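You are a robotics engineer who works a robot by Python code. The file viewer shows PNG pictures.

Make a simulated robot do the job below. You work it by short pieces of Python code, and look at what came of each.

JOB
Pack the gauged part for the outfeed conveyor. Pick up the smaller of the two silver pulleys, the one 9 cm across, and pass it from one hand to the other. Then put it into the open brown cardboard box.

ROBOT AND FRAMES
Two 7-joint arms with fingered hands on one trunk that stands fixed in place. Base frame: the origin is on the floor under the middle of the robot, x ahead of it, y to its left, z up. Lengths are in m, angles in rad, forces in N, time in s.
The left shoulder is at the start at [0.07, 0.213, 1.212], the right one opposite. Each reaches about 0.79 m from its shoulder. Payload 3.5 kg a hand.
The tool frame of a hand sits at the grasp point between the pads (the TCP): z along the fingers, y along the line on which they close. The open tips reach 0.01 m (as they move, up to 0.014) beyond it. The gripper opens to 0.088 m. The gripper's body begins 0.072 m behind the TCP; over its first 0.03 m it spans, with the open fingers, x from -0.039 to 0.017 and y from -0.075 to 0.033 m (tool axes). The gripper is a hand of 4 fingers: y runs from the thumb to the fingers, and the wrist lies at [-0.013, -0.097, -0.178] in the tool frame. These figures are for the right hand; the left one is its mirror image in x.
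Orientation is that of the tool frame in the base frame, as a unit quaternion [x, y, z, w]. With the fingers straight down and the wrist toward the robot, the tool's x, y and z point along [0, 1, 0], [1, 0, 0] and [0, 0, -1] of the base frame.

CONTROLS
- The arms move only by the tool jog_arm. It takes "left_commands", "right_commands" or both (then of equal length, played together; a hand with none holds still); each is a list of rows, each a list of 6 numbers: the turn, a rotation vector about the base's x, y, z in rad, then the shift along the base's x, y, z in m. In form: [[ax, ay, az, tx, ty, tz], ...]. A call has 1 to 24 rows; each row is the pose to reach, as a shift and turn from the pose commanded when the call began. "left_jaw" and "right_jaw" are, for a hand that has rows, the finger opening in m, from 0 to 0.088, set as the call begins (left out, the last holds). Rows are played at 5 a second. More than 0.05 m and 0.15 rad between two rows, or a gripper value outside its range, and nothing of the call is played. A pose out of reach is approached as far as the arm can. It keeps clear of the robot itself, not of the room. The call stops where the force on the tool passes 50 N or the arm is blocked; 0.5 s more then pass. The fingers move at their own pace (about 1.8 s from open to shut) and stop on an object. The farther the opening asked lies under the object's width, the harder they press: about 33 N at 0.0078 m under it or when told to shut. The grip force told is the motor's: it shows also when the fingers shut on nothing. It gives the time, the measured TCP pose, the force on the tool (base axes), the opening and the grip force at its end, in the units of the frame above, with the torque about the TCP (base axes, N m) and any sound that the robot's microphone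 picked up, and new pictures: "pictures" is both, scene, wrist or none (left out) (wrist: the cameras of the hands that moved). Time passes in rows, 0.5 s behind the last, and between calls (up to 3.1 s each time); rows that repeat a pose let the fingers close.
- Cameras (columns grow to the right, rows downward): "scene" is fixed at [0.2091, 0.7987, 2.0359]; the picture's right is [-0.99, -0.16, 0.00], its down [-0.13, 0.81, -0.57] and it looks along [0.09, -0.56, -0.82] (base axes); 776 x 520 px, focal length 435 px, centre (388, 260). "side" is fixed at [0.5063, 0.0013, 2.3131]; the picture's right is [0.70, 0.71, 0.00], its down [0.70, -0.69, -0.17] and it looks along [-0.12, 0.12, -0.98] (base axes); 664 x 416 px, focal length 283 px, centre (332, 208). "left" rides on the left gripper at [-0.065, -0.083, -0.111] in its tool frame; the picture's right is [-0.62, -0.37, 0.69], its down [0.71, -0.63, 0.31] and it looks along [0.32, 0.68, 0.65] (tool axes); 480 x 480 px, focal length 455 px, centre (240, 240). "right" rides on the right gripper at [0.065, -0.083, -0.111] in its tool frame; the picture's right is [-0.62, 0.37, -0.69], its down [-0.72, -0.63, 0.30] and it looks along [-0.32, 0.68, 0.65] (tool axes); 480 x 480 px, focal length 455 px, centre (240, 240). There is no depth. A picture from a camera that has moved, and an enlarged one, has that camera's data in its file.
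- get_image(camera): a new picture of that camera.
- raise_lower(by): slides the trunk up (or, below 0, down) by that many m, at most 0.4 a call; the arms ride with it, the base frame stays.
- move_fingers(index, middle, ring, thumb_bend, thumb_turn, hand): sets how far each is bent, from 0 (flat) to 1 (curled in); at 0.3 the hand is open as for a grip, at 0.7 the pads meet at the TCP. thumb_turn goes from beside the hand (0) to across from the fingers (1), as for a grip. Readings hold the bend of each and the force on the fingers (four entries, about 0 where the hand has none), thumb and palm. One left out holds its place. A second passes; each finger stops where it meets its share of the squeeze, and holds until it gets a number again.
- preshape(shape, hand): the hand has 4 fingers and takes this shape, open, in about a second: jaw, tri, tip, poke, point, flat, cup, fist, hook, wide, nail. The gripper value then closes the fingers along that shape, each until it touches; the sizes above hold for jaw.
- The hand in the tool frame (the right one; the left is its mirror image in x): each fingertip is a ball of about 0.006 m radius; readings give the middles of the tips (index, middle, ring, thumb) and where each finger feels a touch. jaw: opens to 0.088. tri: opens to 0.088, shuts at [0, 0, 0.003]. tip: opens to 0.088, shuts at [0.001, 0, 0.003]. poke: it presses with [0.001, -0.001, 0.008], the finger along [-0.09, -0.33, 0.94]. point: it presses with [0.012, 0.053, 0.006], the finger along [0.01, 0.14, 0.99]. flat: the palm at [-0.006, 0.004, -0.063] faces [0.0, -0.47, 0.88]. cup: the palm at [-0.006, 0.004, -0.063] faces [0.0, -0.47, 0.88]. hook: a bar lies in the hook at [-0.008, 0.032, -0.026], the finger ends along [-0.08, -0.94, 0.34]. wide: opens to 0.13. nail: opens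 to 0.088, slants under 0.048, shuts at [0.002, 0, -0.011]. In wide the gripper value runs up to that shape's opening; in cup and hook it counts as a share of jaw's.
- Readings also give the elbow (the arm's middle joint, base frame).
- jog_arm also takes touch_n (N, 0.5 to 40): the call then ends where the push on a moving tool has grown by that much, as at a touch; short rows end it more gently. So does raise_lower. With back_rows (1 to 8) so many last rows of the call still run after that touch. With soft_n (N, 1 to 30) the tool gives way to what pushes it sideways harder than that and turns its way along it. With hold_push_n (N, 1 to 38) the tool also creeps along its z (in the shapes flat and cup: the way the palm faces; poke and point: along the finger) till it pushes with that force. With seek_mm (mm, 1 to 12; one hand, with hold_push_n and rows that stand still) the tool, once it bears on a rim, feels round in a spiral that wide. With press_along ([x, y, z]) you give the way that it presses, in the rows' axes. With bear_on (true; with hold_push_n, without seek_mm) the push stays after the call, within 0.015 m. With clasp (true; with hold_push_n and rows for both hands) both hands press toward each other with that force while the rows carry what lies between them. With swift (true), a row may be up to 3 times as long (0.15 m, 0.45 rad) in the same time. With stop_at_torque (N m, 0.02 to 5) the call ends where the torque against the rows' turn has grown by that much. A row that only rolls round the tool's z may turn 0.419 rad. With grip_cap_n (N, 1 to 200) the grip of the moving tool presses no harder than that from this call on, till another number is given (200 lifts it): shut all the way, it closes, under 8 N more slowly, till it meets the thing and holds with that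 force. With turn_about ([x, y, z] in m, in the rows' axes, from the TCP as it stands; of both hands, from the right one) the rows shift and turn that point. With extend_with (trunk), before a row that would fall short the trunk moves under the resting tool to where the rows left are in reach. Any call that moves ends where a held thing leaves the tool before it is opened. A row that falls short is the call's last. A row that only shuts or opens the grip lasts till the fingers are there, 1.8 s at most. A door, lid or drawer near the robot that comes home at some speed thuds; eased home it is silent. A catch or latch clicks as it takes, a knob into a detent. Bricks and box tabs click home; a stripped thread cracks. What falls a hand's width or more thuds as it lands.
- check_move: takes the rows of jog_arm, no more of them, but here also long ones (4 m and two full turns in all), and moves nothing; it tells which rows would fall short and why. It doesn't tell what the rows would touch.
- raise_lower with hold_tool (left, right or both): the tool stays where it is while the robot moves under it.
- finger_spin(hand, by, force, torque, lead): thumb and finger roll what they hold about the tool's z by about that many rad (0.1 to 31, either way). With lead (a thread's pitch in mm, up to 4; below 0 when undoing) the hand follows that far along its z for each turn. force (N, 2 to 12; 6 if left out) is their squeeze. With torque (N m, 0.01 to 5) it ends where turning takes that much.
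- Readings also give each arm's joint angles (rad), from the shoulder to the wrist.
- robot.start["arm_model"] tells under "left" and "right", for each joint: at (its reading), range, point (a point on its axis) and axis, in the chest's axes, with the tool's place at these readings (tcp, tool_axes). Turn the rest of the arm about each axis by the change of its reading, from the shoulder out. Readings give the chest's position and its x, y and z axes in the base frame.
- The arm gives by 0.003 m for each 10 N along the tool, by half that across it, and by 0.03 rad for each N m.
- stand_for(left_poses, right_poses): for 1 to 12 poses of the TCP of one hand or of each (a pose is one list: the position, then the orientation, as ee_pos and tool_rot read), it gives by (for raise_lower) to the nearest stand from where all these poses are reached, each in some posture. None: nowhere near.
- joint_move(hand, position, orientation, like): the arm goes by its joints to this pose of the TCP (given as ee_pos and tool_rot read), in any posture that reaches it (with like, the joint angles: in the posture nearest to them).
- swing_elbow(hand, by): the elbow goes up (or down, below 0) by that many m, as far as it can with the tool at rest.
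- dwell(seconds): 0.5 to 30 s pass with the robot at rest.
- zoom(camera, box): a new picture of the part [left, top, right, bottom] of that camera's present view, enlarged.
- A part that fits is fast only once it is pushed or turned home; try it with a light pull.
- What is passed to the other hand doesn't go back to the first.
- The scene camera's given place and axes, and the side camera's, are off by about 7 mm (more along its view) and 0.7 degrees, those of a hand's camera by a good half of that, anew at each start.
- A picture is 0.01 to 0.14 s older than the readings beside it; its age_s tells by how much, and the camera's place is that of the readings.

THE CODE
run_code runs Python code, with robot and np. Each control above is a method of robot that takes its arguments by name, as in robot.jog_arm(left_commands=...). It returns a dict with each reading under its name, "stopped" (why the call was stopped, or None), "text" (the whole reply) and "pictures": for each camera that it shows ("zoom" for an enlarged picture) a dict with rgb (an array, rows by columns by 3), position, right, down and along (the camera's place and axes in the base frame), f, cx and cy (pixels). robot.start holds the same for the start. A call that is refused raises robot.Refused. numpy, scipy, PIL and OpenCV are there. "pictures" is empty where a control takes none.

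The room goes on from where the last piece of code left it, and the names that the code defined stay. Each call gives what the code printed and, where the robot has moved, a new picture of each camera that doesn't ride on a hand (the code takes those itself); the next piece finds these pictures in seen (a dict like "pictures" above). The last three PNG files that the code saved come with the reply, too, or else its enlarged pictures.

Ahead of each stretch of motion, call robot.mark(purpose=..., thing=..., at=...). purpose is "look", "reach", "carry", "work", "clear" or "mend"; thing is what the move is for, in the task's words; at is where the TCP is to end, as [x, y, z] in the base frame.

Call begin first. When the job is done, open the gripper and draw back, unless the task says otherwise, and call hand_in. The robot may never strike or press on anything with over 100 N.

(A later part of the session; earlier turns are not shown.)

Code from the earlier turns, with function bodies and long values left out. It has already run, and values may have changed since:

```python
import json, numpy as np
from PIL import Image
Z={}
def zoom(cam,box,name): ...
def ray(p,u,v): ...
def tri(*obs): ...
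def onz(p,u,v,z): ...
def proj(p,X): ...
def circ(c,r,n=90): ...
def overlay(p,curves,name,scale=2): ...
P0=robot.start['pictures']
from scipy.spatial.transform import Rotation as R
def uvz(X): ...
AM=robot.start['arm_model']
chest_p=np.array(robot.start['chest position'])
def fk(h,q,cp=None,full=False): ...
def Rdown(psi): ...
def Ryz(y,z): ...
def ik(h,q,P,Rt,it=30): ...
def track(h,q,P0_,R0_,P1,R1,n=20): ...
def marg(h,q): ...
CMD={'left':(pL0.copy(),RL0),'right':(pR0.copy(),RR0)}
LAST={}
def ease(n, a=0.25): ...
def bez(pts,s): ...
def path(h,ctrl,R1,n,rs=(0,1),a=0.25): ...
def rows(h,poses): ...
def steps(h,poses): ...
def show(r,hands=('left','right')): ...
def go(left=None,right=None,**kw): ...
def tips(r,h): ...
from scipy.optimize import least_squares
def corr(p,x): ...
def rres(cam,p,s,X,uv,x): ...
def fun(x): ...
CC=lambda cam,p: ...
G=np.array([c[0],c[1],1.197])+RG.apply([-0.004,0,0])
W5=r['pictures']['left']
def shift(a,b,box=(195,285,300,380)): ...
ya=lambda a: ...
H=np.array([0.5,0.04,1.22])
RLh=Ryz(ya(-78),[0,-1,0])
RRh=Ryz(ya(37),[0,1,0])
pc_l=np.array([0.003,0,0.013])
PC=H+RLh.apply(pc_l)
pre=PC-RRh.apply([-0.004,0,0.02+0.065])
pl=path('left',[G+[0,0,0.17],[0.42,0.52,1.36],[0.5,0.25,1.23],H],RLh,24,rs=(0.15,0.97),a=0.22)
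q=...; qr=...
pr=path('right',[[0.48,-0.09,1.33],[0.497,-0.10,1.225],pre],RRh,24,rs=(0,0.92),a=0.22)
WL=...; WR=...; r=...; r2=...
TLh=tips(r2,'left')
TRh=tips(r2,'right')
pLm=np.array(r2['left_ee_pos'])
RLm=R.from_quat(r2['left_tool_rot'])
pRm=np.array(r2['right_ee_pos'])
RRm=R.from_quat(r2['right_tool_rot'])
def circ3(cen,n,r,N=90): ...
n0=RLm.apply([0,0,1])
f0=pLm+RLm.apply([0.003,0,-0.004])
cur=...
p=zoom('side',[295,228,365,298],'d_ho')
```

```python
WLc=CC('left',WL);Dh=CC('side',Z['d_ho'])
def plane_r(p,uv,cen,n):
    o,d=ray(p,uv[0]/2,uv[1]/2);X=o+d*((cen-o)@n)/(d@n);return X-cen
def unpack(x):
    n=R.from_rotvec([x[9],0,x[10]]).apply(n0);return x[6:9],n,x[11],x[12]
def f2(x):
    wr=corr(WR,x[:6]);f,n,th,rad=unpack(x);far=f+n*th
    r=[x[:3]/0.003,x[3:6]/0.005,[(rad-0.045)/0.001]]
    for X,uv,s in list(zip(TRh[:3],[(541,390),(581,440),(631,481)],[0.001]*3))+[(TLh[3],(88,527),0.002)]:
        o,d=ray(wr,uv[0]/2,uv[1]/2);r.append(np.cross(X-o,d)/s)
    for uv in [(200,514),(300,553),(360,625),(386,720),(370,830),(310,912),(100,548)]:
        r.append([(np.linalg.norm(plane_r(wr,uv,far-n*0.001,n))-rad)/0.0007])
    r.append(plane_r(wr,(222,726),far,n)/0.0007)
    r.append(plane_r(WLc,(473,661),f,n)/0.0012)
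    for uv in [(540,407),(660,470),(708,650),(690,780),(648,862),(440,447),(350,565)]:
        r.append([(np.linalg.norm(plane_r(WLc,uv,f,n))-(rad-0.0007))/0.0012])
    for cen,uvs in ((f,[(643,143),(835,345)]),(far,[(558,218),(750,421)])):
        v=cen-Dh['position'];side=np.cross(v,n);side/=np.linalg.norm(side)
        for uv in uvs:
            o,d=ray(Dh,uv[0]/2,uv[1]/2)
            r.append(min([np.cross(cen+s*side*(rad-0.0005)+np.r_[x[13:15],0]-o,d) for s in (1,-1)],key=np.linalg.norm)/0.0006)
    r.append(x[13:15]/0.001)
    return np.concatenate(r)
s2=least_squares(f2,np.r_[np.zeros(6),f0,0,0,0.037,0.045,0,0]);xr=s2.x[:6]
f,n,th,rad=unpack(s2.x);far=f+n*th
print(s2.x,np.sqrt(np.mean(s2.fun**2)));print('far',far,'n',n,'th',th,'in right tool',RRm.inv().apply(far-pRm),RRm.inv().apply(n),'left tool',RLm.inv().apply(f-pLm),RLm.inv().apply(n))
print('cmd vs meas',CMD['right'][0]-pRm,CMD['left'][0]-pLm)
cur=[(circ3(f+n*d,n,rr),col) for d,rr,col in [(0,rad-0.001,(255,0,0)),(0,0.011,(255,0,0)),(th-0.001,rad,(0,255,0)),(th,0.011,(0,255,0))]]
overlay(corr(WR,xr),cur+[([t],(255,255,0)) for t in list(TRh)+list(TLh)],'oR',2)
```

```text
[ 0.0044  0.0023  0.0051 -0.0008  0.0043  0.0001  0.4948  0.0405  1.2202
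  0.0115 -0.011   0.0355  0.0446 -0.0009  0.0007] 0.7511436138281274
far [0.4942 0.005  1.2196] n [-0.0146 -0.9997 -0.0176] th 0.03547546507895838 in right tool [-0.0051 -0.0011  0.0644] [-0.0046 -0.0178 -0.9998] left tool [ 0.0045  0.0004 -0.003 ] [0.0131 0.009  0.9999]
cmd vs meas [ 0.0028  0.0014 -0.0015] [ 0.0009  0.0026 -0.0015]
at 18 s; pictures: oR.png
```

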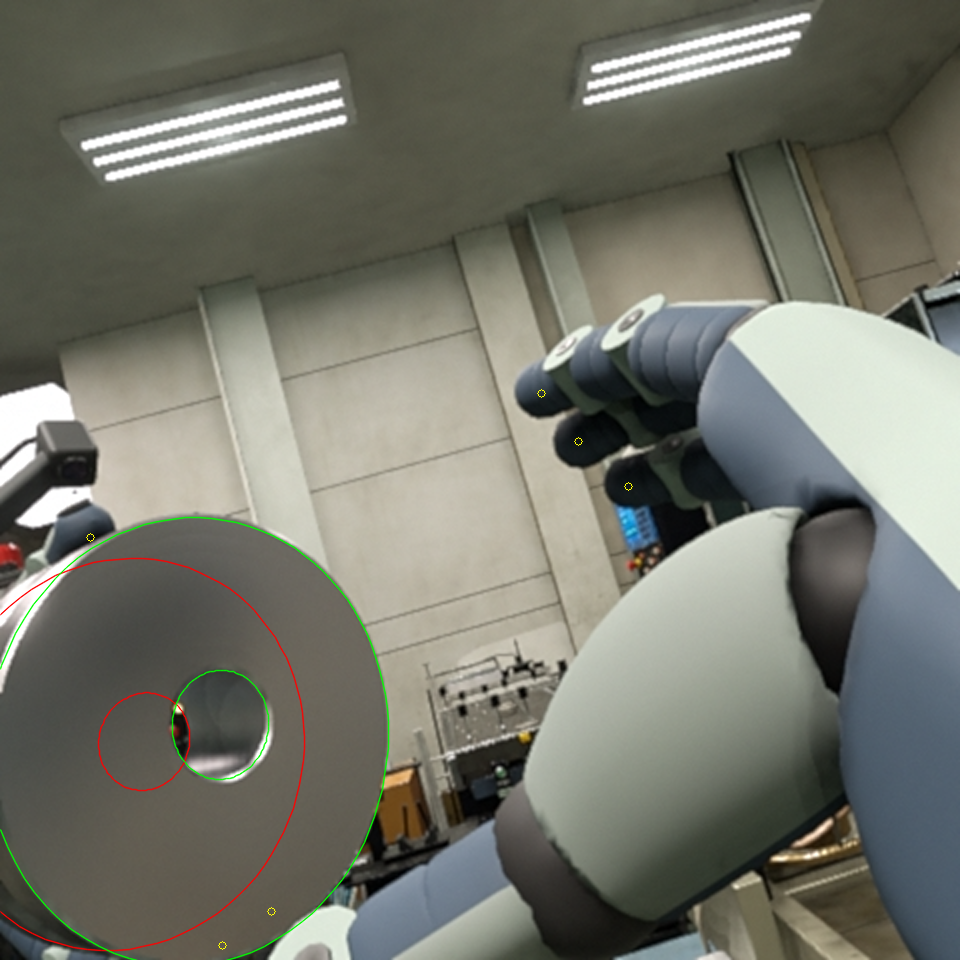

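```python
GR=CMD['right'][0]+RRm.apply([-0.001,-0.001,0.0644+0.016])
pr=path('right',[GR],RRh,8,a=0.4)
ck=robot.check_move(right_commands=rows('right',pr))['text'];print(ck)
assert 'every row is in reach' in ck
robot.mark(purpose='reach',thing='the smaller silver pulley in the left hand',at=list(GR))
r=go(right=pr,pictures='wrist');show(r)
A1=r['pictures']['right']
if not r['stopped'] and max(r['right_finger forces'])<1 and r['left_grip_force']>20:
    r=go(right=[CMD['right']]*6,right_jaw=0.0,pictures='wrist');show(r)
    A2=r['pictures']['right']
    Image.fromarray(np.hstack([A1['rgb'],A2['rgb']])).resize((1440,720),Image.BICUBIC).save('w2.png')
p=zoom('side',[300,230,360,285],'d_ho2')
```

```text
every row is in reach
right fingertips at the last pose, as now bent (base frame): [[0.539, 0.014, 1.264], [0.548, 0.015, 1.253], [0.557, 0.012, 1.242], [0.442, 0.014, 1.185]]
t 19.9 stopped None
  left_ee_pos [0.4986, 0.0384, 1.2212]
  left_tool_rot [0.075, 0.705, -0.701, 0.07]
  left_force [0.8, -0.7, -5.3]
  left_wrist_torque [0.08, -0.1, -0.02]
  left_width 0.0832
  left_grip_force 33.3
  left_shape wide
  left_bend [0.3, 0.31, 0.34, 0.4, 0.98]
  left_finger forces [17.6, 10.1, 7.9, 0.1, 27.7, 0.0]
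  left_fingertips [[-0.0037, 0.049, 0.0022], [0.0101, 0.0486, 0.0026], [0.0228, 0.0463, 0.0019], [0.0013, -0.0476, 0.001]]
  left_touch [[-0.0034, 0.0446, -0.0041], [0.008, 0.046, 0.0044], [0.0215, 0.043, 0.0013], [0.0008, -0.0437, -0.0023]]
  left_joint angles [2.646, 0.358, 0.166, 1.792, -0.684, -0.63, 1.899]
  left_elbow [0.2273, 0.3106, 1.4412]
  right_ee_pos [0.4921, 0.0203, 1.224]
  right_tool_rot [0.317, 0.632, 0.633, -0.316]
  right_force [-0.6, 0.1, -0.2]
  right_wrist_torque [-0.02, -0.02, -0.02]
  right_width 0.1136
  right_grip_force 0.0
  right_shape wide
  right_bend [0.21, 0.21, 0.19, 0.0, 1.0]
  right_finger forces [0.0, 0.1, 0.0, 0.0, 0.1, 0.1]
  right_fingertips [[0.0044, 0.0624, -0.0056], [-0.009, 0.0632, -0.0048], [-0.0236, 0.0635, -0.0075], [-0.0001, -0.0635, -0.0059]]
  right_joint angles [1.63, 0.787, 1.136, 2.014, -0.768, 0.11, -0.723]
  right_elbow [0.2963, -0.4032, 1.2132]
  right joints allow a turn about the tool's z of [4.538, -2.793]
  trunk travel left (down, up) [-0.775, 0.065]
  chest position [0.0068, -0.0006, 1.2111]
t 22.4 stopped None
  left_ee_pos [0.5001, 0.0408, 1.2216]
  left_tool_rot [0.074, 0.706, -0.701, 0.072]
  left_force [2.3, 6.0, -4.4]
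  left_mean force [-0.2, 1.7, -6.02]
  left_wrist_torque [0.21, -0.05, -0.08]
  left_width 0.0834
  left_grip_force 32.8
  left_shape wide
  left_bend [0.3, 0.31, 0.34, 0.4, 0.98]
  left_finger forces [17.6, 10.1, 6.8, 0.0, 27.8, 0.0]
  left_fingertips [[-0.0051, 0.0491, 0.0022], [0.0103, 0.049, 0.0036], [0.0241, 0.0463, 0.0027], [0.0007, -0.0483, 0.0014]]
  left_touch [[-0.0037, 0.045, -0.0042], [0.0096, 0.0459, 0.0038], [0.0224, 0.0425, 0.002], [-0.0002, -0.0449, -0.002]]
  left_joint angles [2.646, 0.36, 0.162, 1.789, -0.684, -0.635, 1.897]
  left_elbow [0.2282, 0.3111, 1.4437]
  right_ee_pos [0.4919, 0.0189, 1.2232]
  right_tool_rot [0.315, 0.633, 0.632, -0.316]
  right_force [-2.0, -5.1, -0.7]
  right_mean force [-0.07, -1.87, 0.68]
  right_wrist_torque [-0.15, 0.02, 0.08]
  right_width 0.0813
  right_grip_force 32.7
  right_shape wide
  right_bend [0.31, 0.33, 0.36, 0.36, 0.96]
  right_finger forces [25.9, 13.5, 6.6, 0.0, 50.7, 0.0]
  right_fingertips [[0.0058, 0.0487, 0.0017], [-0.0105, 0.0468, 0.0036], [-0.0242, 0.0427, -0.0003], [0.0017, -0.052, 0.0016]]
  right_touch [[0.0068, 0.0422, -0.0139], [-0.009, 0.0437, 0.0034], [-0.0217, 0.0401, -0.0003], [0.0014, -0.0459, -0.0098]]
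  right_joint angles [1.634, 0.791, 1.134, 2.016, -0.764, 0.105, -0.721]
  right_elbow [0.2939, -0.4039, 1.2117]
  right joints allow a turn about the tool's z of [4.538, -2.793]
  trunk travel left (down, up) [-0.775, 0.065]
  chest position [0.0068, -0.0006, 1.2111]
d_ho2 (416, 664, 3) {'position': array([0.5063, 0.0013, 2.3131]), 'right': array([0.6991, 0.715 , 0.    ]), 'down': array([ 0.7042, -0.6886, -0.1729]), 'along': array([-0.1236,  0.1209, -0.9849]), 'f': 2143.4, 'cx': 347.1, 'cy': -166.4, 'age_s': 0.037}
at 22 s; pictures: scene, side, w2.png, d_ho2.png
```

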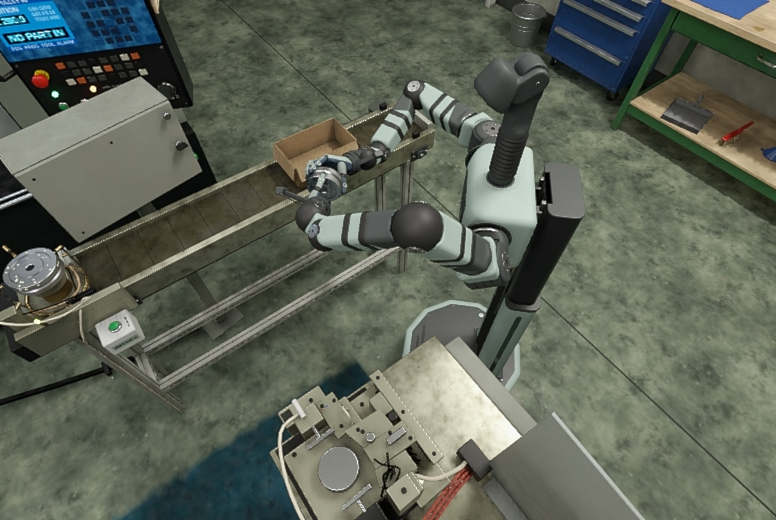

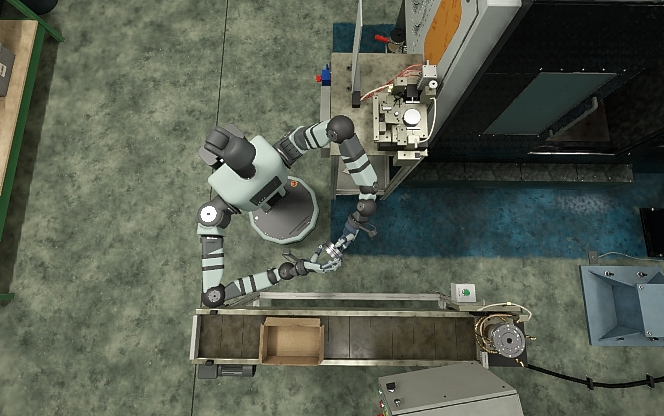

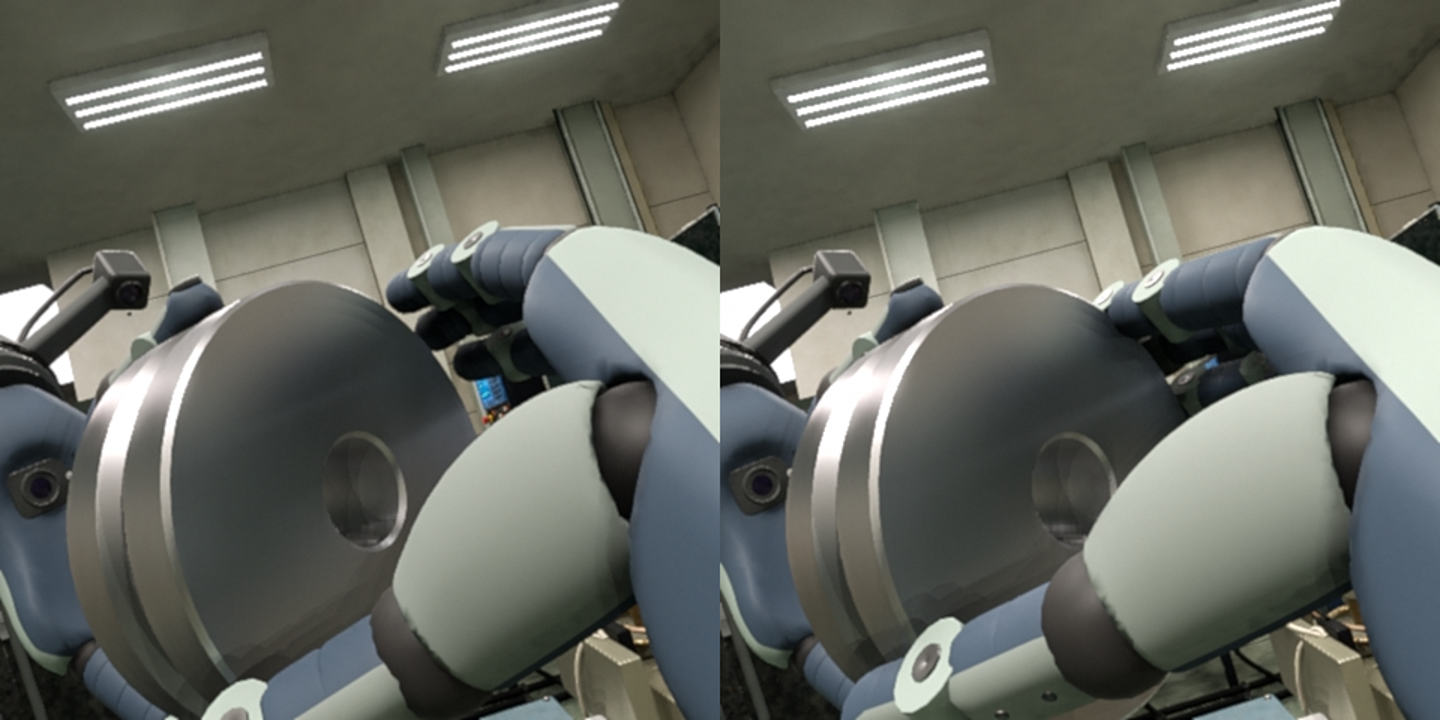

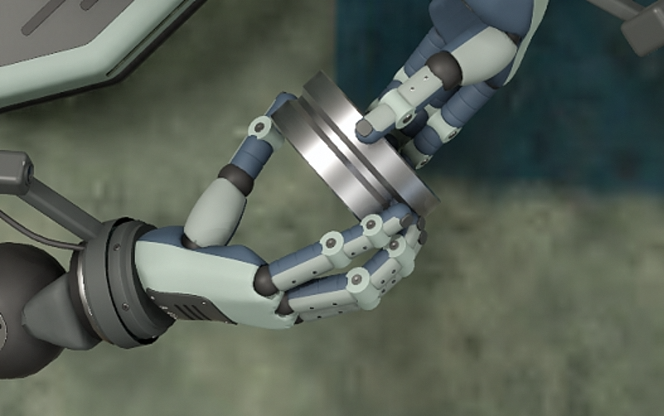

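```python
LB=H+np.array([-0.02,0.14,0.01])
pl=[CMD['left']]+path('left',[H+[0,0.07,0],LB],RLh,7,a=0.4)
print(steps('left',pl))
robot.mark(purpose='clear',thing='the smaller silver pulley, now in the right hand',at=list(LB))
r=go(left=pl,left_jaw=0.115);show(r);r3=r
A3=robot.get_image(camera='right')['pictures']['right']
Image.fromarray(np.hstack([A2['rgb'],A3['rgb']])).resize((1440,720),Image.BICUBIC).save('w2.png')
p=zoom('side',[300,230,360,285],'d_ho3')
p=zoom('scene',[260,100,380,200],'s_box2')
```

```text
(np.float64(0.029455957302245782), 3.9405342501521395e-17)
t 24.6 stopped stopped in row 4 (right hand): the held thing left the tool; the commanded pose is now the measured one
  left_ee_pos [0.4974, 0.0473, 1.222]
  left_tool_rot [0.075, 0.704, -0.702, 0.073]
  left_force [-0.1, 1.2, 1.0]
  left_wrist_torque [0.01, 0.03, 0.01]
  left_width 0.1157
  left_grip_force 0.1
  left_shape wide
  left_bend [0.21, 0.21, 0.2, 0.0, 1.0]
  left_finger forces [0.1, 0.0, 0.1, 0.0, 0.0, 0.0]
  left_fingertips [[-0.0055, 0.0618, -0.0064], [0.01, 0.0643, -0.005], [0.0233, 0.063, -0.0078], [0.0003, -0.0638, -0.0058]]
  left_joint angles [2.649, 0.38, 0.148, 1.794, -0.686, -0.644, 1.878]
  left_elbow [0.2249, 0.3183, 1.4393]
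  right_ee_pos [0.4907, 0.0191, 1.2262]
  right_tool_rot [0.315, 0.632, 0.634, -0.316]
  right_force [0.1, -0.2, 0.9]
  right_wrist_torque [0.02, 0.0, 0.0]
  right_width 0.0106
  right_grip_force 28.4
  right_shape wide
  right_bend [0.71, 0.72, 0.51, 0.8, 1.0]
  right_finger forces [0.0, 0.0, 0.0, 0.0, 0.1, 0.0]
  right_fingertips [[0.004, 0.0051, 0.0009], [-0.0103, 0.0031, 0.0013], [-0.023, 0.0278, -0.0002], [-0.0012, 0.0009, -0.0032]]
  right_joint angles [1.634, 0.789, 1.138, 2.018, -0.766, 0.112, -0.723]
  right_elbow [0.2979, -0.4049, 1.2145]
  left joints allow a turn about the tool's z of [3.491, -2.618]
  trunk travel left (down, up) [-0.774, 0.066]
  chest position [0.0039, -0.0011, 1.2117]
  stopped in row 4 (right hand) the held thing left the tool; the commanded pose is now the measured one
d_ho3 (416, 664, 3) {'position': array([0.5063, 0.0013, 2.3131]), 'right': array([0.6991, 0.715 , 0.    ]), 'down': array([ 0.7042, -0.6886, -0.1729]), 'along': array([-0.1236,  0.1209, -0.9849]), 'f': 2143.4, 'cx': 347.1, 'cy': -166.4, 'age_s': 0.044}
s_box2 (520, 776, 3) {'position': array([0.2091, 0.7987, 2.0359]), 'right': array([-0.9868, -0.1618,  0.    ]), 'down': array([-0.1331,  0.8123, -0.5679]), 'along': array([ 0.0919, -0.5604, -0.8231]), 'f': 2262.6, 'cx': 741.6, 'cy': 832.0, 'age_s': 0.033}
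at 27 s; pictures: scene, side, w2.png, d_ho3.png, s_box2.png
```

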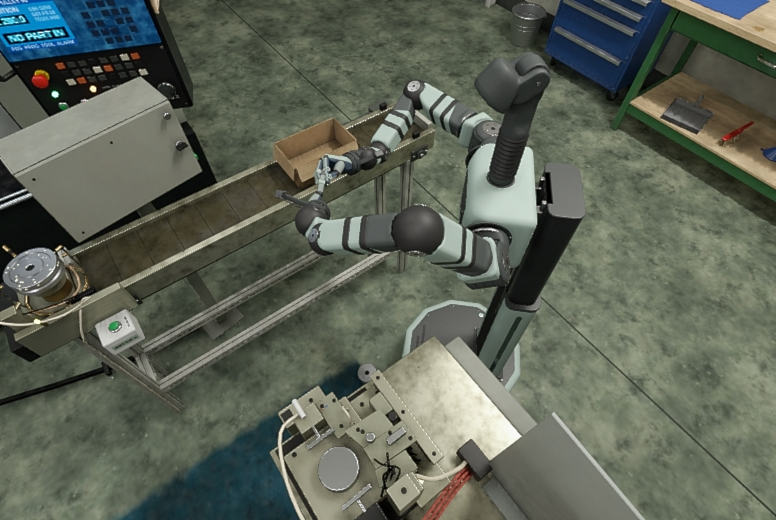

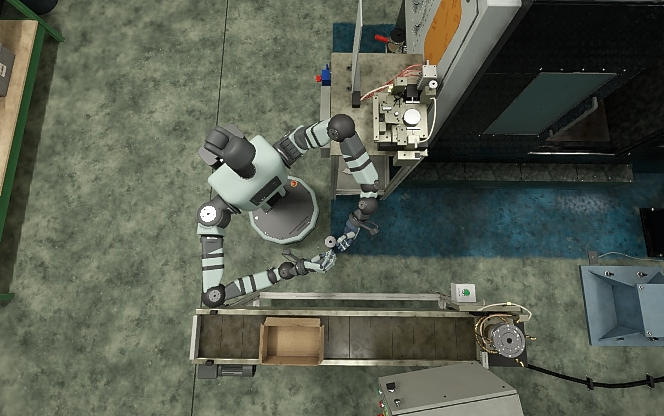

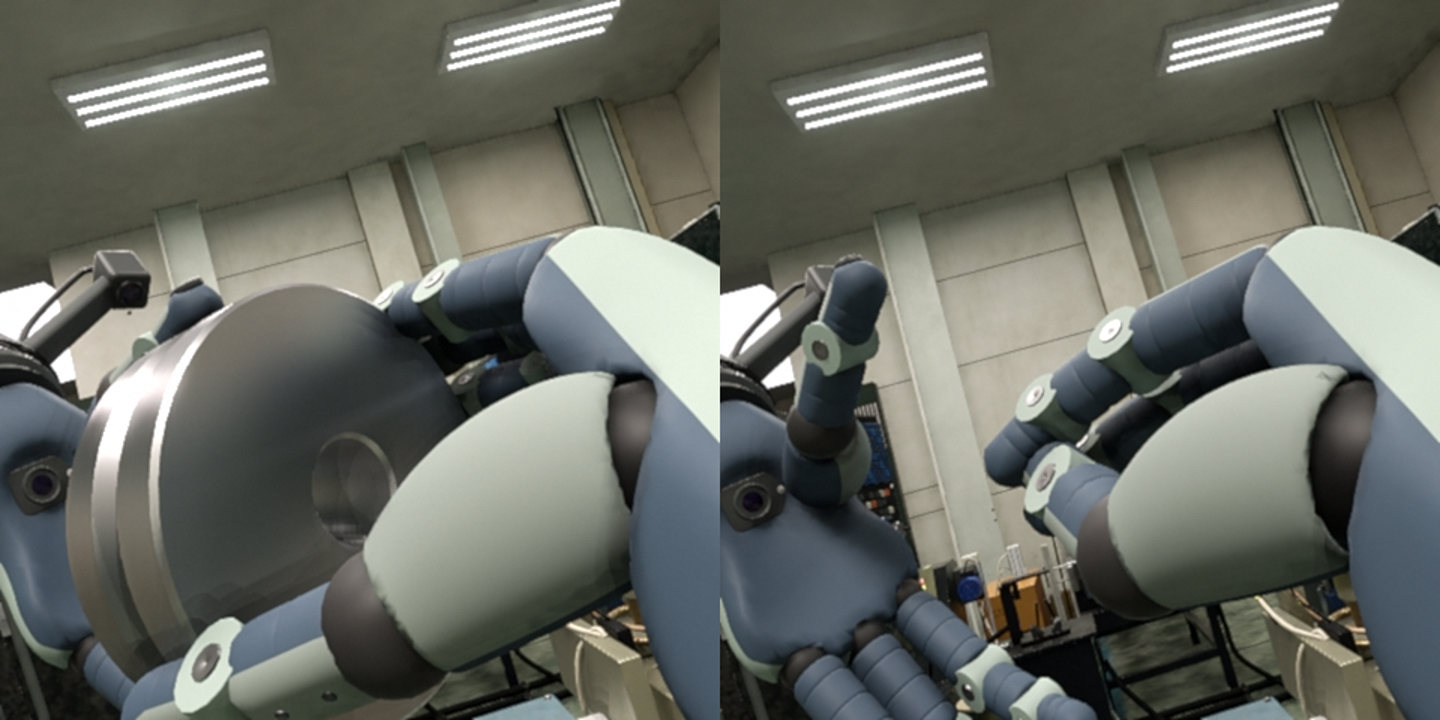

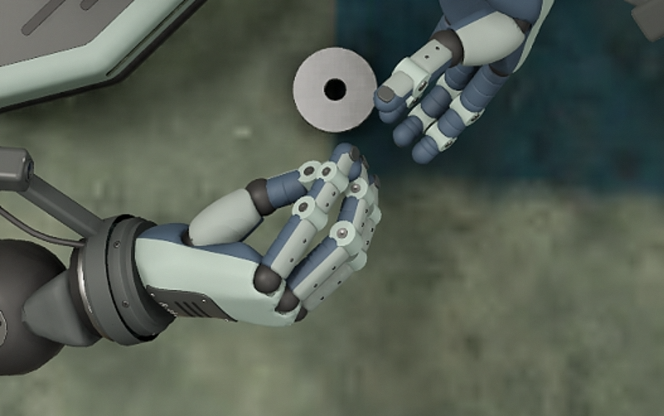

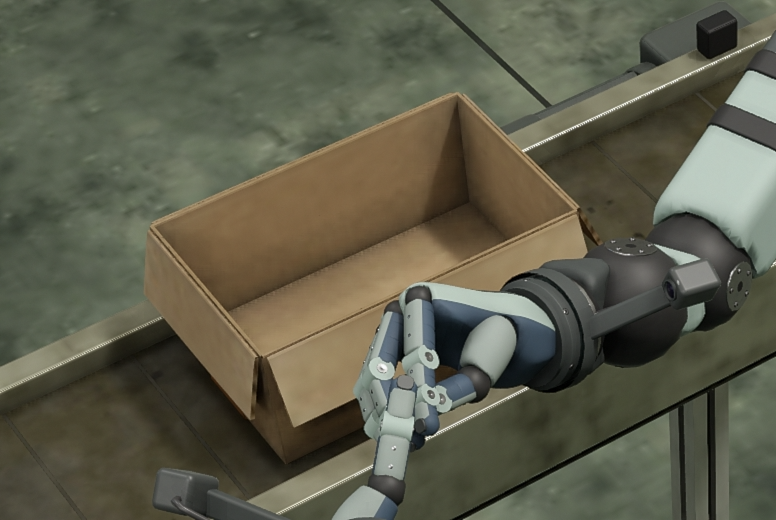

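```python
print(r3['text'])
zoom('side',[255,95,395,235],'d_cor')
zoom('scene',[340,290,540,450],'s_cor')
zoom('side',[305,110,375,205],'d_cor2')
a=zoom('scene',[345,350,390,395],'s_fl');b=zoom('side',[315,227,345,257],'d_fl')
zoom('side',[255,95,395,235],'d_cor');zoom('scene',[340,290,540,450],'s_cor');zoom('side',[305,110,375,205],'d_cor2')
print('scene',onz(CC('scene',P0['scene']),366,373,0.036),'side',onz(CC('side',Z['d_ho3']),335,90,0.036))
```

```text
t: 24.6
left_ee_pos: [0.4974, 0.0473, 1.222]
left_tool_rot: [0.075, 0.704, -0.702, 0.073]
left_force: [-0.1, 1.2, 1.0]
left_wrist_torque: [0.01, 0.03, 0.01]
left_width: 0.1157
left_grip_force: 0.1
left_shape: wide
left_bend: [0.21, 0.21, 0.2, 0.0, 1.0]
left_finger forces: [0.1, 0.0, 0.1, 0.0, 0.0, 0.0]
left_fingertips: [[-0.0055, 0.0618, -0.0064], [0.01, 0.0643, -0.005], [0.0233, 0.063, -0.0078], [0.0003, -0.0638, -0.0058]]
left_joint angles: [2.649, 0.38, 0.148, 1.794, -0.686, -0.644, 1.878]
left_elbow: [0.2249, 0.3183, 1.4393]
right_ee_pos: [0.4907, 0.0191, 1.2262]
right_tool_rot: [0.315, 0.632, 0.634, -0.316]
right_force: [0.1, -0.2, 0.9]
right_wrist_torque: [0.02, 0.0, 0.0]
right_width: 0.0106
right_grip_force: 28.4
right_shape: wide
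right_bend: [0.71, 0.72, 0.51, 0.8, 1.0]
right_finger forces: [0.0, 0.0, 0.0, 0.0, 0.1, 0.0]
right_fingertips: [[0.004, 0.0051, 0.0009], [-0.0103, 0.0031, 0.0013], [-0.023, 0.0278, -0.0002], [-0.0012, 0.0009, -0.0032]]
right_joint angles: [1.634, 0.789, 1.138, 2.018, -0.766, 0.112, -0.723]
right_elbow: [0.2979, -0.4049, 1.2145]
left joints allow a turn about the tool's z of: [3.491, -2.618]
trunk travel left (down, up): [-0.774, 0.066]
chest position: [0.0039, -0.0011, 1.2117]
chest axes: [[1.0, 0.0, -0.0032], [0.0, 1.0, 0.0009], [0.0032, -0.0009, 1.0]]
stopped in row 4 (right hand): the held thing left the tool; the commanded pose is now the measured one
d_cor (416, 664, 3) {'position': array([0.5063, 0.0013, 2.3131]), 'right': array([0.6991, 0.715 , 0.    ]), 'down': array([ 0.7042, -0.6886, -0.1729]), 'along': array([-0.1236,  0.1209, -0.9849]), 'f': 842.1, 'cx': 352.8, 'cy': 335.8, 'age_s': 0.033}
s_cor (520, 776, 3) {'position': array([0.2091, 0.7987, 2.0359]), 'right': array([-0.9868, -0.1618,  0.    ]), 'down': array([-0.1331,  0.8123, -0.5679]), 'along': array([ 0.0919, -0.5604, -0.8231]), 'f': 1414.1, 'cx': 219.0, 'cy': -97.5, 'age_s': 0.03}
d_cor2 (416, 664, 3) {'position': array([0.5063, 0.0013, 2.3131]), 'right': array([0.6991, 0.715 , 0.    ]), 'down': array([ 0.7042, -0.6886, -0.1729]), 'along': array([-0.1236,  0.1209, -0.9849]), 'f': 1240.9, 'cx': 297.0, 'cy': 429.1, 'age_s': 0.033}
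s_fl (520, 776, 3) {'position': array([0.2091, 0.7987, 2.0359]), 'right': array([-0.9868, -0.1618,  0.    ]), 'down': array([-0.1331,  0.8123, -0.5679]), 'along': array([ 0.0919, -0.5604, -0.8231]), 'f': 5028.1, 'cx': 624.9, 'cy': -1040.0, 'age_s': 0.03}
d_fl (416, 664, 3) {'position': array([0.5063, 0.0013, 2.3131]), 'right': array([0.6991, 0.715 , 0.    ]), 'down': array([ 0.7042, -0.6886, -0.1729]), 'along': array([-0.1236,  0.1209, -0.9849]), 'f': 3929.6, 'cx': 359.7, 'cy': -263.5, 'age_s': 0.033}
d_cor (416, 664, 3) {'position': array([0.5063, 0.0013, 2.3131]), 'right': array([0.6991, 0.715 , 0.    ]), 'down': array([ 0.7042, -0.6886, -0.1729]), 'along': array([-0.1236,  0.1209, -0.9849]), 'f': 842.1, 'cx': 352.8, 'cy': 335.8, 'age_s': 0.033}
s_cor (520, 776, 3) {'position': array([0.2091, 0.7987, 2.0359]), 'right': array([-0.9868, -0.1618,  0.    ]), 'down': array([-0.1331,  0.8123, -0.5679]), 'along': array([ 0.0919, -0.5604, -0.8231]), 'f': 1414.1, 'cx': 219.0, 'cy': -97.5, 'age_s': 0.03}
d_cor2 (416, 664, 3) {'position': array([0.5063, 0.0013, 2.3131]), 'right': array([0.6991, 0.715 , 0.    ]), 'down': array([ 0.7042, -0.6886, -0.1729]), 'along': array([-0.1236,  0.1209, -0.9849]), 'f': 1240.9, 'cx': 297.0, 'cy': 429.1, 'age_s': 0.033}
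scene [0.4167 0.0859 0.036 ] side [0.4138 0.0865 0.036 ]
at 27 s; pictures: d_cor.png, s_cor.png, d_cor2.png
```

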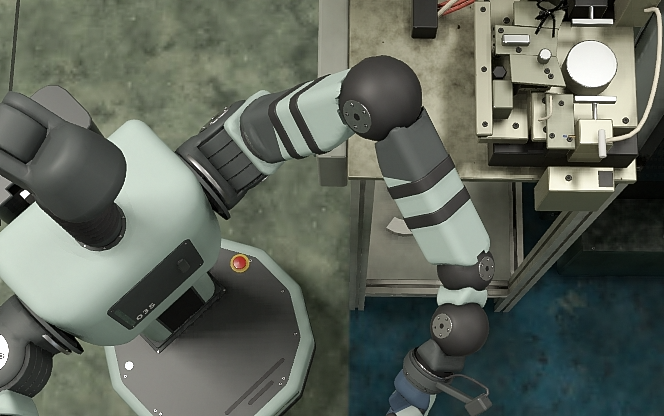

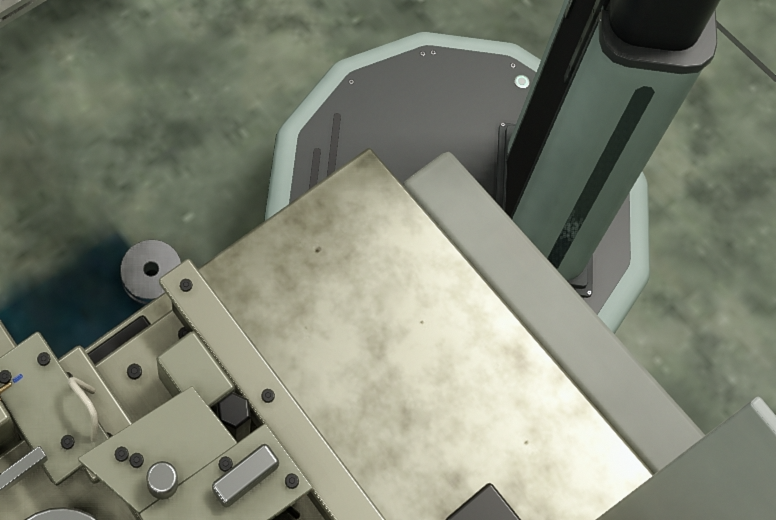

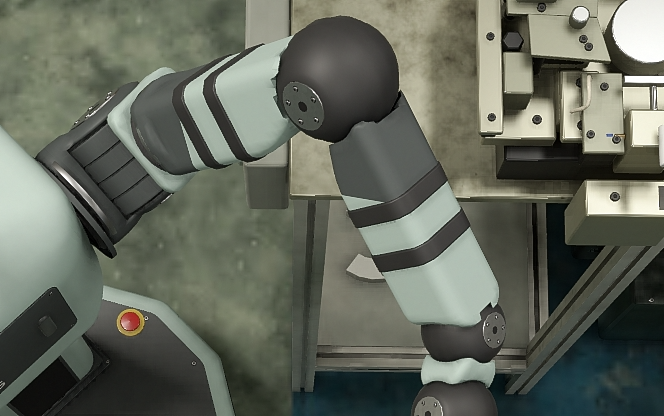

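```python
sc=CC('scene',Z['s_cor']);dc=CC('side',Z['d_cor']);dc2=CC('side',Z['d_cor2']);dst=CC('side',Z['d_st'])
def rep(n,X,e=None):print(n,np.round(X,3),'uv',uvz(X).round(3),'' if e is None else np.round(e,4))
rep('table corner',*tri((sc,369,149),(dc2,290,196)))
rep('strip corner',*tri((sc,449,152),(dc2,245,192)))
rep('leg foot',onz(dc2,294,392,0));rep('leg foot b',onz(dc2,313,392,0));rep('leg2 foot',onz(dc2,508,392,0))
rep('base corner',*tri((sc,424,33),(dc,183,428)))
for uv in [(268,252),(297,285),(315,343)]:rep('base edge',onz(dc,*uv,0.15))
for z in (0.1,0.15,0.2,0.25):rep('estop',onz(dc,239,263,z))
rep('base light',*tri((sc,522,81),(dc,129,365)))
for z in (0.95,1.0,1.05):
    rep('green',onz(dst,151,248,z));rep('yellow',onz(dst,151,273,z));rep('red',onz(dst,148,128,z))
rep('guard',*tri((CC('scene',P0['scene']),553,413),(dst,227,209)))
im=Image.fromarray(Z['d_st']['rgb']).crop((60,80,260,330)).resize((800,1000),Image.BICUBIC);im.save('crop.png')
zoom('scene',[120,130,440,420],'s_conv');zoom('side',[180,225,400,385],'d_conv')
```

```text
table corner [0.166 0.33  1.055] uv [-0.353  0.131  1.055] [0.0001 0.0001]
strip corner [0.11  0.307 1.015] uv [-0.41   0.107  1.015] [0.0082 0.0082]
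leg foot [0.167 0.338 0.   ] uv [-0.347  0.126  0.   ] 
leg foot b [0.192 0.364 0.   ] uv [-0.311  0.126  0.   ] 
leg2 foot [0.451 0.629 0.   ] uv [0.059 0.124 0.   ] 
base corner [ 0.104 -0.195  0.321] uv [-0.771  0.455  0.321] [0.0359 0.0359]
base edge [-0.078  0.27   0.15 ] uv [-0.567 -0.     0.15 ] 
base edge [0.041 0.263 0.15 ] uv [-0.489  0.089  0.15 ] 
base edge [0.185 0.19  0.15 ] uv [-0.44   0.243  0.15 ] 
estop [-0.123  0.199  0.1  ] uv [-0.65   0.017  0.1  ] 
estop [-0.109  0.194  0.15 ] uv [-0.643  0.03   0.15 ] 
estop [-0.095  0.19   0.2  ] uv [-0.636  0.043  0.2  ] 
estop [-0.081  0.185  0.25 ] uv [-0.63   0.056  0.25 ] 
base light [-0.077 -0.184  0.262] uv [-0.891  0.318  0.262] [0.0005 0.0005]
green [0.009 0.39  0.95 ] uv [-0.421 -0.023  0.95 ] 
yellow [0.054 0.347 0.95 ] uv [-0.42   0.039  0.95 ] 
red [-0.219  0.598  0.95 ] uv [-0.432 -0.331  0.95 ] 
green [0.027 0.376 1.   ] uv [-0.418 -0.     1.   ] 
yellow [0.07  0.335 1.   ] uv [-0.418  0.059  1.   ] 
red [-0.192  0.576  1.   ] uv [-0.429 -0.297  1.   ] 
green [0.046 0.361 1.05 ] uv [-0.416  0.023  1.05 ] 
yellow [0.087 0.322 1.05 ] uv [-0.415  0.08   1.05 ] 
red [-0.165  0.554  1.05 ] uv [-0.426 -0.263  1.05 ] 
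guard [0.024 0.515 1.149] uv [-0.322 -0.1    1.149] [0.099 0.099]
s_conv (520, 776, 3) {'position': array([0.2091, 0.7987, 2.0359]), 'right': array([-0.9868, -0.1618,  0.    ]), 'down': array([-0.1331,  0.8123, -0.5679]), 'along': array([ 0.0919, -0.5604, -0.8231]), 'f': 780.2, 'cx': 581.7, 'cy': 233.1, 'age_s': 0.03}
d_conv (416, 664, 3) {'position': array([0.5063, 0.0013, 2.3131]), 'right': array([0.6991, 0.715 , 0.    ]), 'down': array([ 0.7042, -0.6886, -0.1729]), 'along': array([-0.1236,  0.1209, -0.9849]), 'f': 736.8, 'cx': 441.2, 'cy': -44.2, 'age_s': 0.033}
at 27 s; pictures: crop.png, s_conv.png, d_conv.png
```

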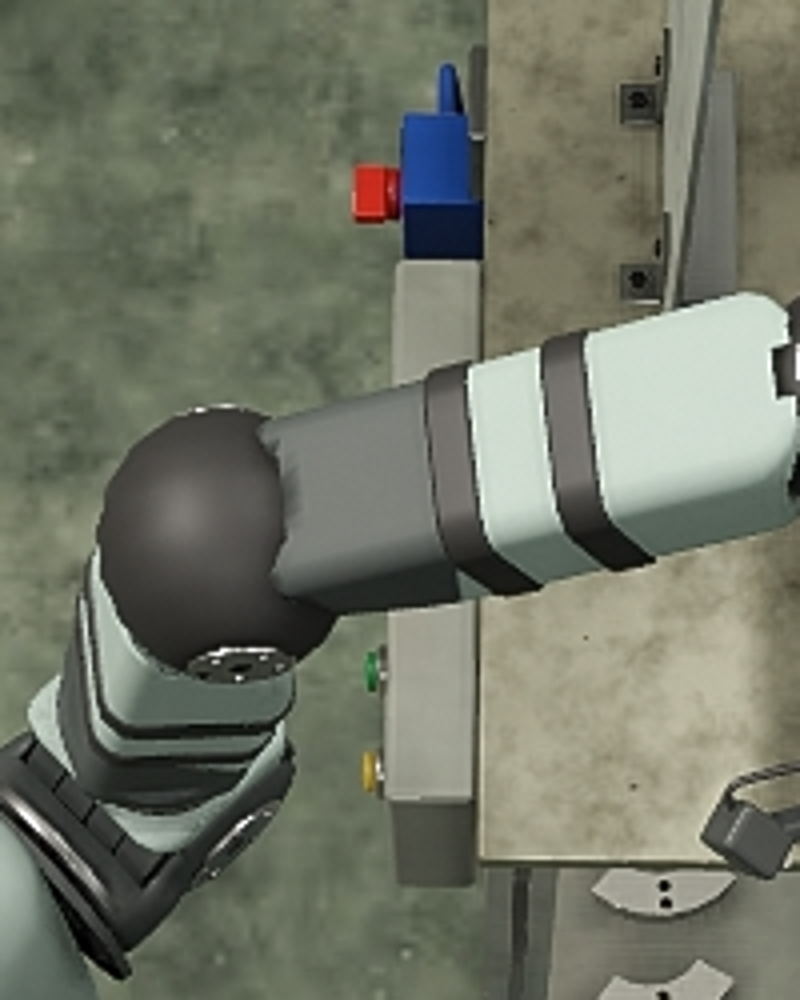

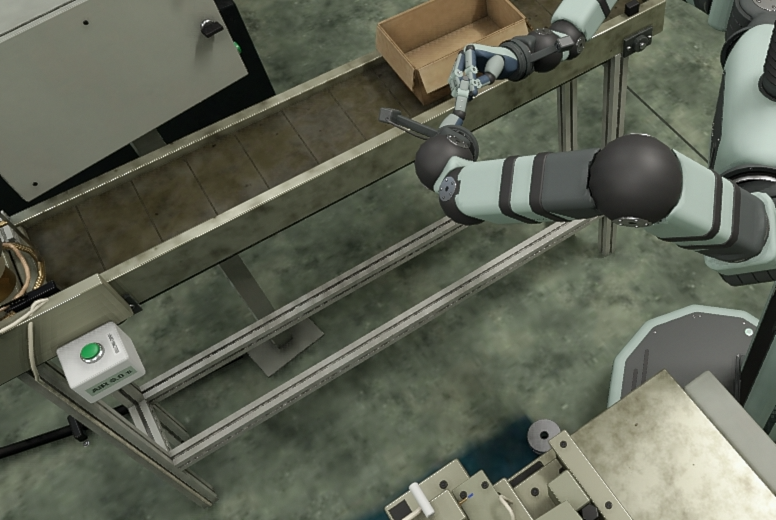

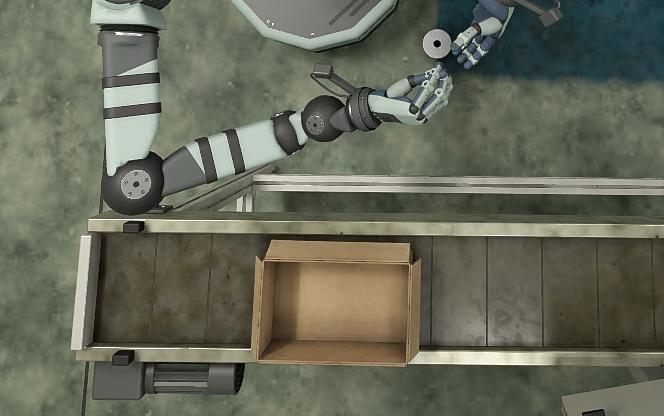

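```python
scv=CC('scene',Z['s_conv']);dcv=CC('side',Z['d_conv'])
rep('sensor',*tri((CC('scene',Z['s_box2']),716,20),(dcv,123,357)))
for z in (0.8,0.85,0.92):rep('rail',onz(dcv,400,213,z));rep('rail top',onz(dcv,400,223,z))
rep('foot',onz(scv,607,254,0));rep('foot2',onz(scv,212,500,0));rep('lowrail',onz(dcv,400,178,0.3))
PF,e=tri((CC('scene',Z['s_fl']),0,0),(CC('side',Z['d_fl']),0,0))
Image.fromarray(np.hstack([Z['s_fl']['rgb'][:416,100:660],Z['d_fl']['rgb']])).save('fl.png')
PF=np.array([0.415,0.086,0.036])
for psi in (20,0,-20,-45):
    print(psi,robot.stand_for(left_poses=[list(PF-[0,0,0.0125])+list(Rdown(psi).as_quat())])['text'])
```

```text
sensor [ 0.457 -0.698  0.957] uv [-0.881  1.059  0.957] [0.0003 0.0003]
rail [ 0.629 -0.223  0.8  ] uv [-0.422  0.849  0.8  ] 
rail top [ 0.643 -0.236  0.8  ] uv [-0.422  0.868  0.8  ] 
rail [ 0.625 -0.216  0.85 ] uv [-0.42   0.841  0.85 ] 
rail top [ 0.638 -0.228  0.85 ] uv [-0.419  0.859  0.85 ] 
rail [ 0.619 -0.205  0.92 ] uv [-0.416  0.829  0.92 ] 
rail top [ 0.632 -0.217  0.92 ] uv [-0.416  0.846  0.92 ] 
foot [ 0.325 -0.534  0.   ] uv [-0.857  0.851  0.   ] 
foot2 [1.226 0.37  0.   ] uv [0.419 0.857 0.   ] 
lowrail [ 0.607 -0.237  0.3  ] uv [-0.448  0.843  0.3  ] 
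20 by: -0.7
0 by: -0.7
-20 by: -0.7
-45 by: -0.7
at 27 s; pictures: scene, side, fl.png
```

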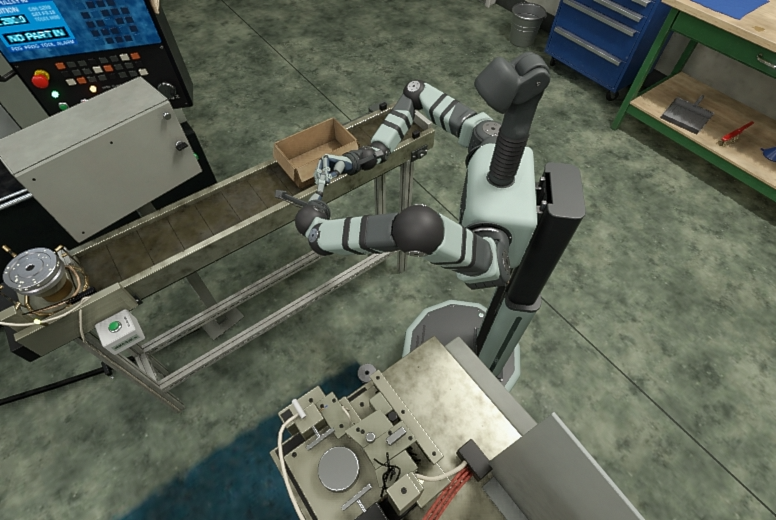

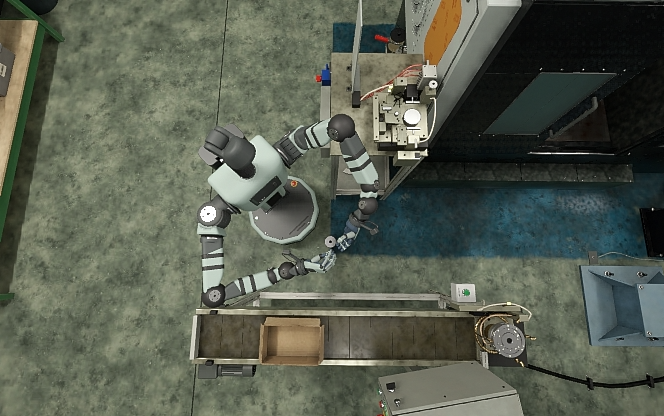

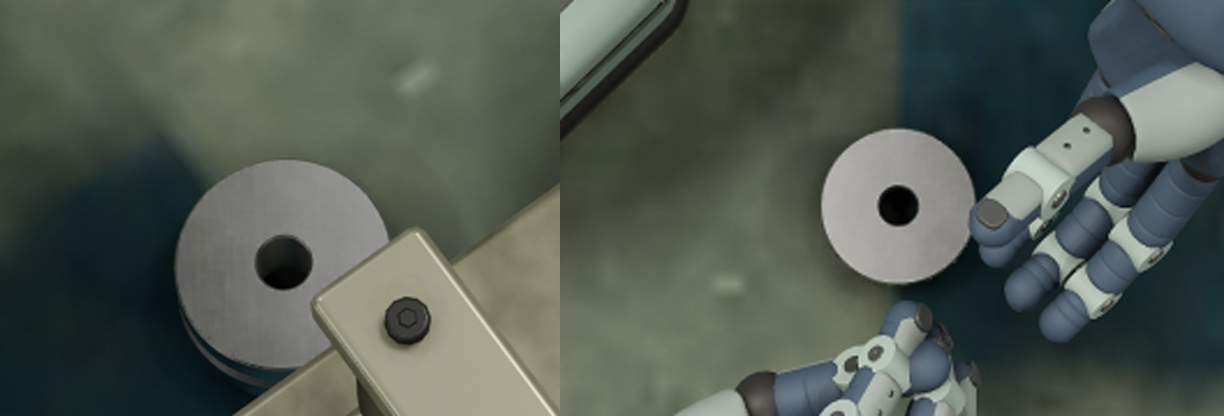

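```python
PF,e=tri((CC('scene',Z['s_fl']),384,262),(CC('side',Z['d_fl']),338,205));print(PF,e)
PF=onz(CC('side',Z['d_fl']),338,205,0.036)*0.5+onz(CC('scene',Z['s_fl']),384,262,0.036)*0.5;print(PF)
def body(h,q,dz=0):
    P,Rt,pts,axs=fk(h,q,cp=chest_p+[0,0,dz],full=True)
    sx=1 if h=='right' else -1
    out=[]
    def seg(a,b,r,n,name):
        for t in np.linspace(0,1,n):out.append((a+(b-a)*t,r,name))
    seg(pts[1],pts[1],0.068,1,'sh');seg(pts[2],pts[3],0.06,5,'upper');seg(pts[3],pts[3],0.063,1,'elbow')
    seg(pts[3],pts[4],0.052,5,'fore');seg(pts[5],pts[6],0.047,3,'wrist')
    T=lambda v:P+Rt@np.array([v[0]*sx,v[1],v[2]])
    seg(T([-0.013,-0.06,-0.13]),T([-0.01,0,-0.07]),0.04,3,'hand');seg(T([0.07,-0.092,-0.12]),T([0.07,-0.092,-0.12]),0.025,1,'cam')
    return out
def boxd(p,lo,hi):return np.linalg.norm(np.maximum(0,np.maximum(np.array(lo)-p,p-np.array(hi))))
def clear(h,q,dz=0,sweep=False,skip=()):
    res={}
    for p,r_,nm in body(h,q,dz):
        if nm in skip:continue
        w=uvz(p)
        if sweep:w[2]=0.95 if True else 0
        ds={'bench':boxd(w,[-0.353,-0.6,0],[0.1,0.131,1.06]),'strip':boxd(w,[-0.422,-0.4,0.85],[-0.35,0.11,1.05]),'gauge':boxd(w,[-0.2,-0.3,1.0],[0.1,0.175,1.23]),
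            'conv':boxd(w-[0,0,0.05*sweep],[-1.0,0.828,0],[0.6,1.1,0.93]),'base':np.hypot(max(0,np.hypot(p[0],p[1])-0.27),max(0,p[2]-0.265))}
        for k,d in ds.items():
            if k not in res or d-r_<res[k][0]:res[k]=(round(float(d-r_),3),nm)
    return res
def ikfix(h,P,Rt,dz,j3,q0):
    rg=np.array(AM[h]['range']);idx=[0,1,3,4,5,6]
    def f(x):
        q=np.zeros(7);q[idx]=x;q[2]=j3;p,r_=fk(h,q,cp=chest_p+[0,0,dz]);return np.r_[P-p,0.3*(Rt*R.from_matrix(r_).inv()).as_rotvec()]
    s=least_squares(f,np.clip(np.array(q0)[idx],rg[idx,0]+0.011,rg[idx,1]-0.011),bounds=(rg[idx,0]+0.01,rg[idx,1]-0.01));q=np.zeros(7);q[idx]=s.x;q[2]=j3
    return q,np.linalg.norm(s.fun)
GF=PF-[0,0,0.0125]
for dz in (-0.62,-0.7):
  for psi in (0,-25,-50):
    for j3 in (-0.8,-0.4,0,0.4,0.8):
        q,e=ikfix('left',GF,Rdown(psi),dz,j3,[1.1,-0.1,0,1.2,0,-0.5,0])
        if e>0.002:print(dz,psi,j3,'no',round(e,3));continue
        cl=clear('left',q,dz);cs_=clear('left',q,dz,sweep=True,skip=('sh',))
        print(dz,psi,q.round(2),'elb',fk('left',q,cp=chest_p+[0,0,dz],full=True)[2][3].round(2),'base',cl['base'],'bench',cl['bench'],'strip',cs_['strip'])
```

```text
[0.4122 0.0866 0.0433] [0.0014287808092858108, 0.0014287808092858067]
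[0.4125 0.0854 0.036 ]
-0.62 0 -0.8 no 0.11
-0.62 0 -0.4 no 0.069
-0.62 0 0 no 0.003
-0.62 0 [ 1.26 -0.06  0.4   1.45  0.41  0.84  0.01] elb [0.34 0.18 0.48] base (0.014, 'wrist') bench (0.063, 'upper') strip (0.042, 'upper')
-0.62 0 [ 1.09  0.26  0.8   1.46  0.25  0.95 -0.61] elb [0.32 0.27 0.44] base (0.013, 'wrist') bench (0.029, 'upper') strip (0.014, 'upper')
-0.62 -25 -0.8 no 0.072
-0.62 -25 -0.4 no 0.024
-0.62 -25 [ 1.33 -0.18  0.    1.47 -0.17  0.75 -0.35] elb [0.34 0.16 0.49] base (0.011, 'cam') bench (0.074, 'upper') strip (0.051, 'upper')
-0.62 -25 [ 1.25  0.16  0.4   1.47 -0.16  0.7  -0.87] elb [0.34 0.25 0.47] base (0.011, 'cam') bench (0.043, 'upper') strip (0.025, 'upper')
-0.62 -25 [ 1.06  0.41  0.8   1.47 -0.12  0.66 -1.3 ] elb [0.3  0.31 0.44] base (0.011, 'cam') bench (0.008, 'upper') strip (0.001, 'upper')
-0.62 -50 -0.8 no 0.028
-0.62 -50 [ 1.27 -0.3  -0.4   1.33 -0.65  0.62 -0.61] elb [0.33 0.14 0.48] base (0.025, 'cam') bench (0.084, 'sh') strip (0.059, 'upper')
-0.62 -50 [ 1.3  -0.02  0.    1.35 -0.52  0.45 -0.99] elb [0.35 0.21 0.49] base (0.025, 'cam') bench (0.06, 'upper') strip (0.04, 'upper')
-0.62 -50 [ 1.24  0.25  0.4   1.38 -0.33  0.34 -1.35] elb [0.33 0.27 0.47] base (0.025, 'cam') bench (0.031, 'upper') strip (0.018, 'upper')
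-0.62 -50 [ 1.08  0.45  0.8   1.39 -0.13  0.28 -1.67] elb [0.3  0.32 0.45] base (0.025, 'cam') bench (0.003, 'upper') strip (-0.002, 'upper')
-0.7 0 -0.8 no 0.137
-0.7 0 -0.4 no 0.088
-0.7 0 0 no 0.027
-0.7 0 [ 1.53 -0.12  0.4   1.77  0.59  0.85  0.29] elb [0.36 0.17 0.48] base (0.014, 'wrist') bench (0.068, 'upper') strip (0.048, 'upper')
-0.7 0 [ 1.34  0.26  0.8   1.76  0.63  1.   -0.24] elb [0.35 0.27 0.43] base (0.013, 'wrist') bench (0.032, 'upper') strip (0.018, 'upper')
-0.7 -25 -0.8 no 0.089
-0.7 -25 -0.4 no 0.039
-0.7 -25 [ 1.61 -0.24  0.    1.79 -0.18  0.81 -0.28] elb [0.36 0.14 0.49] base (0.011, 'cam') bench (0.079, 'upper') strip (0.057, 'upper')
-0.7 -25 [ 1.51  0.2   0.4   1.79 -0.06  0.78 -0.79] elb [0.36 0.26 0.47] base (0.011, 'cam') bench (0.04, 'upper') strip (0.024, 'upper')
-0.7 -25 [ 1.29  0.5   0.8   1.79  0.05  0.78 -1.2 ] elb [0.32 0.34 0.42] base (0.011, 'cam') bench (-0.002, 'upper') strip (-0.002, 'upper')
-0.7 -50 -0.8 no 0.048
-0.7 -50 [ 1.53 -0.38 -0.4   1.67 -0.78  0.67 -0.69] elb [0.35 0.11 0.47] base (0.025, 'cam') bench (0.084, 'sh') strip (0.066, 'upper')
-0.7 -50 [ 1.58 -0.03  0.    1.7  -0.54  0.51 -1.02] elb [0.37 0.2  0.49] base (0.025, 'cam') bench (0.06, 'upper') strip (0.042, 'upper')
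-0.7 -50 [ 1.5   0.32  0.4   1.72 -0.26  0.42 -1.35] elb [0.35 0.3  0.47] base (0.025, 'cam') bench (0.024, 'upper') strip (0.014, 'upper')
-0.7 -50 [ 1.31  0.57  0.8   1.72 -0.01  0.39 -1.62] elb [0.32 0.35 0.43] base (0.025, 'cam') bench (-0.01, 'upper') strip (-0.008, 'upper')
at 27 s; pictures: none, as the robot has not moved
```

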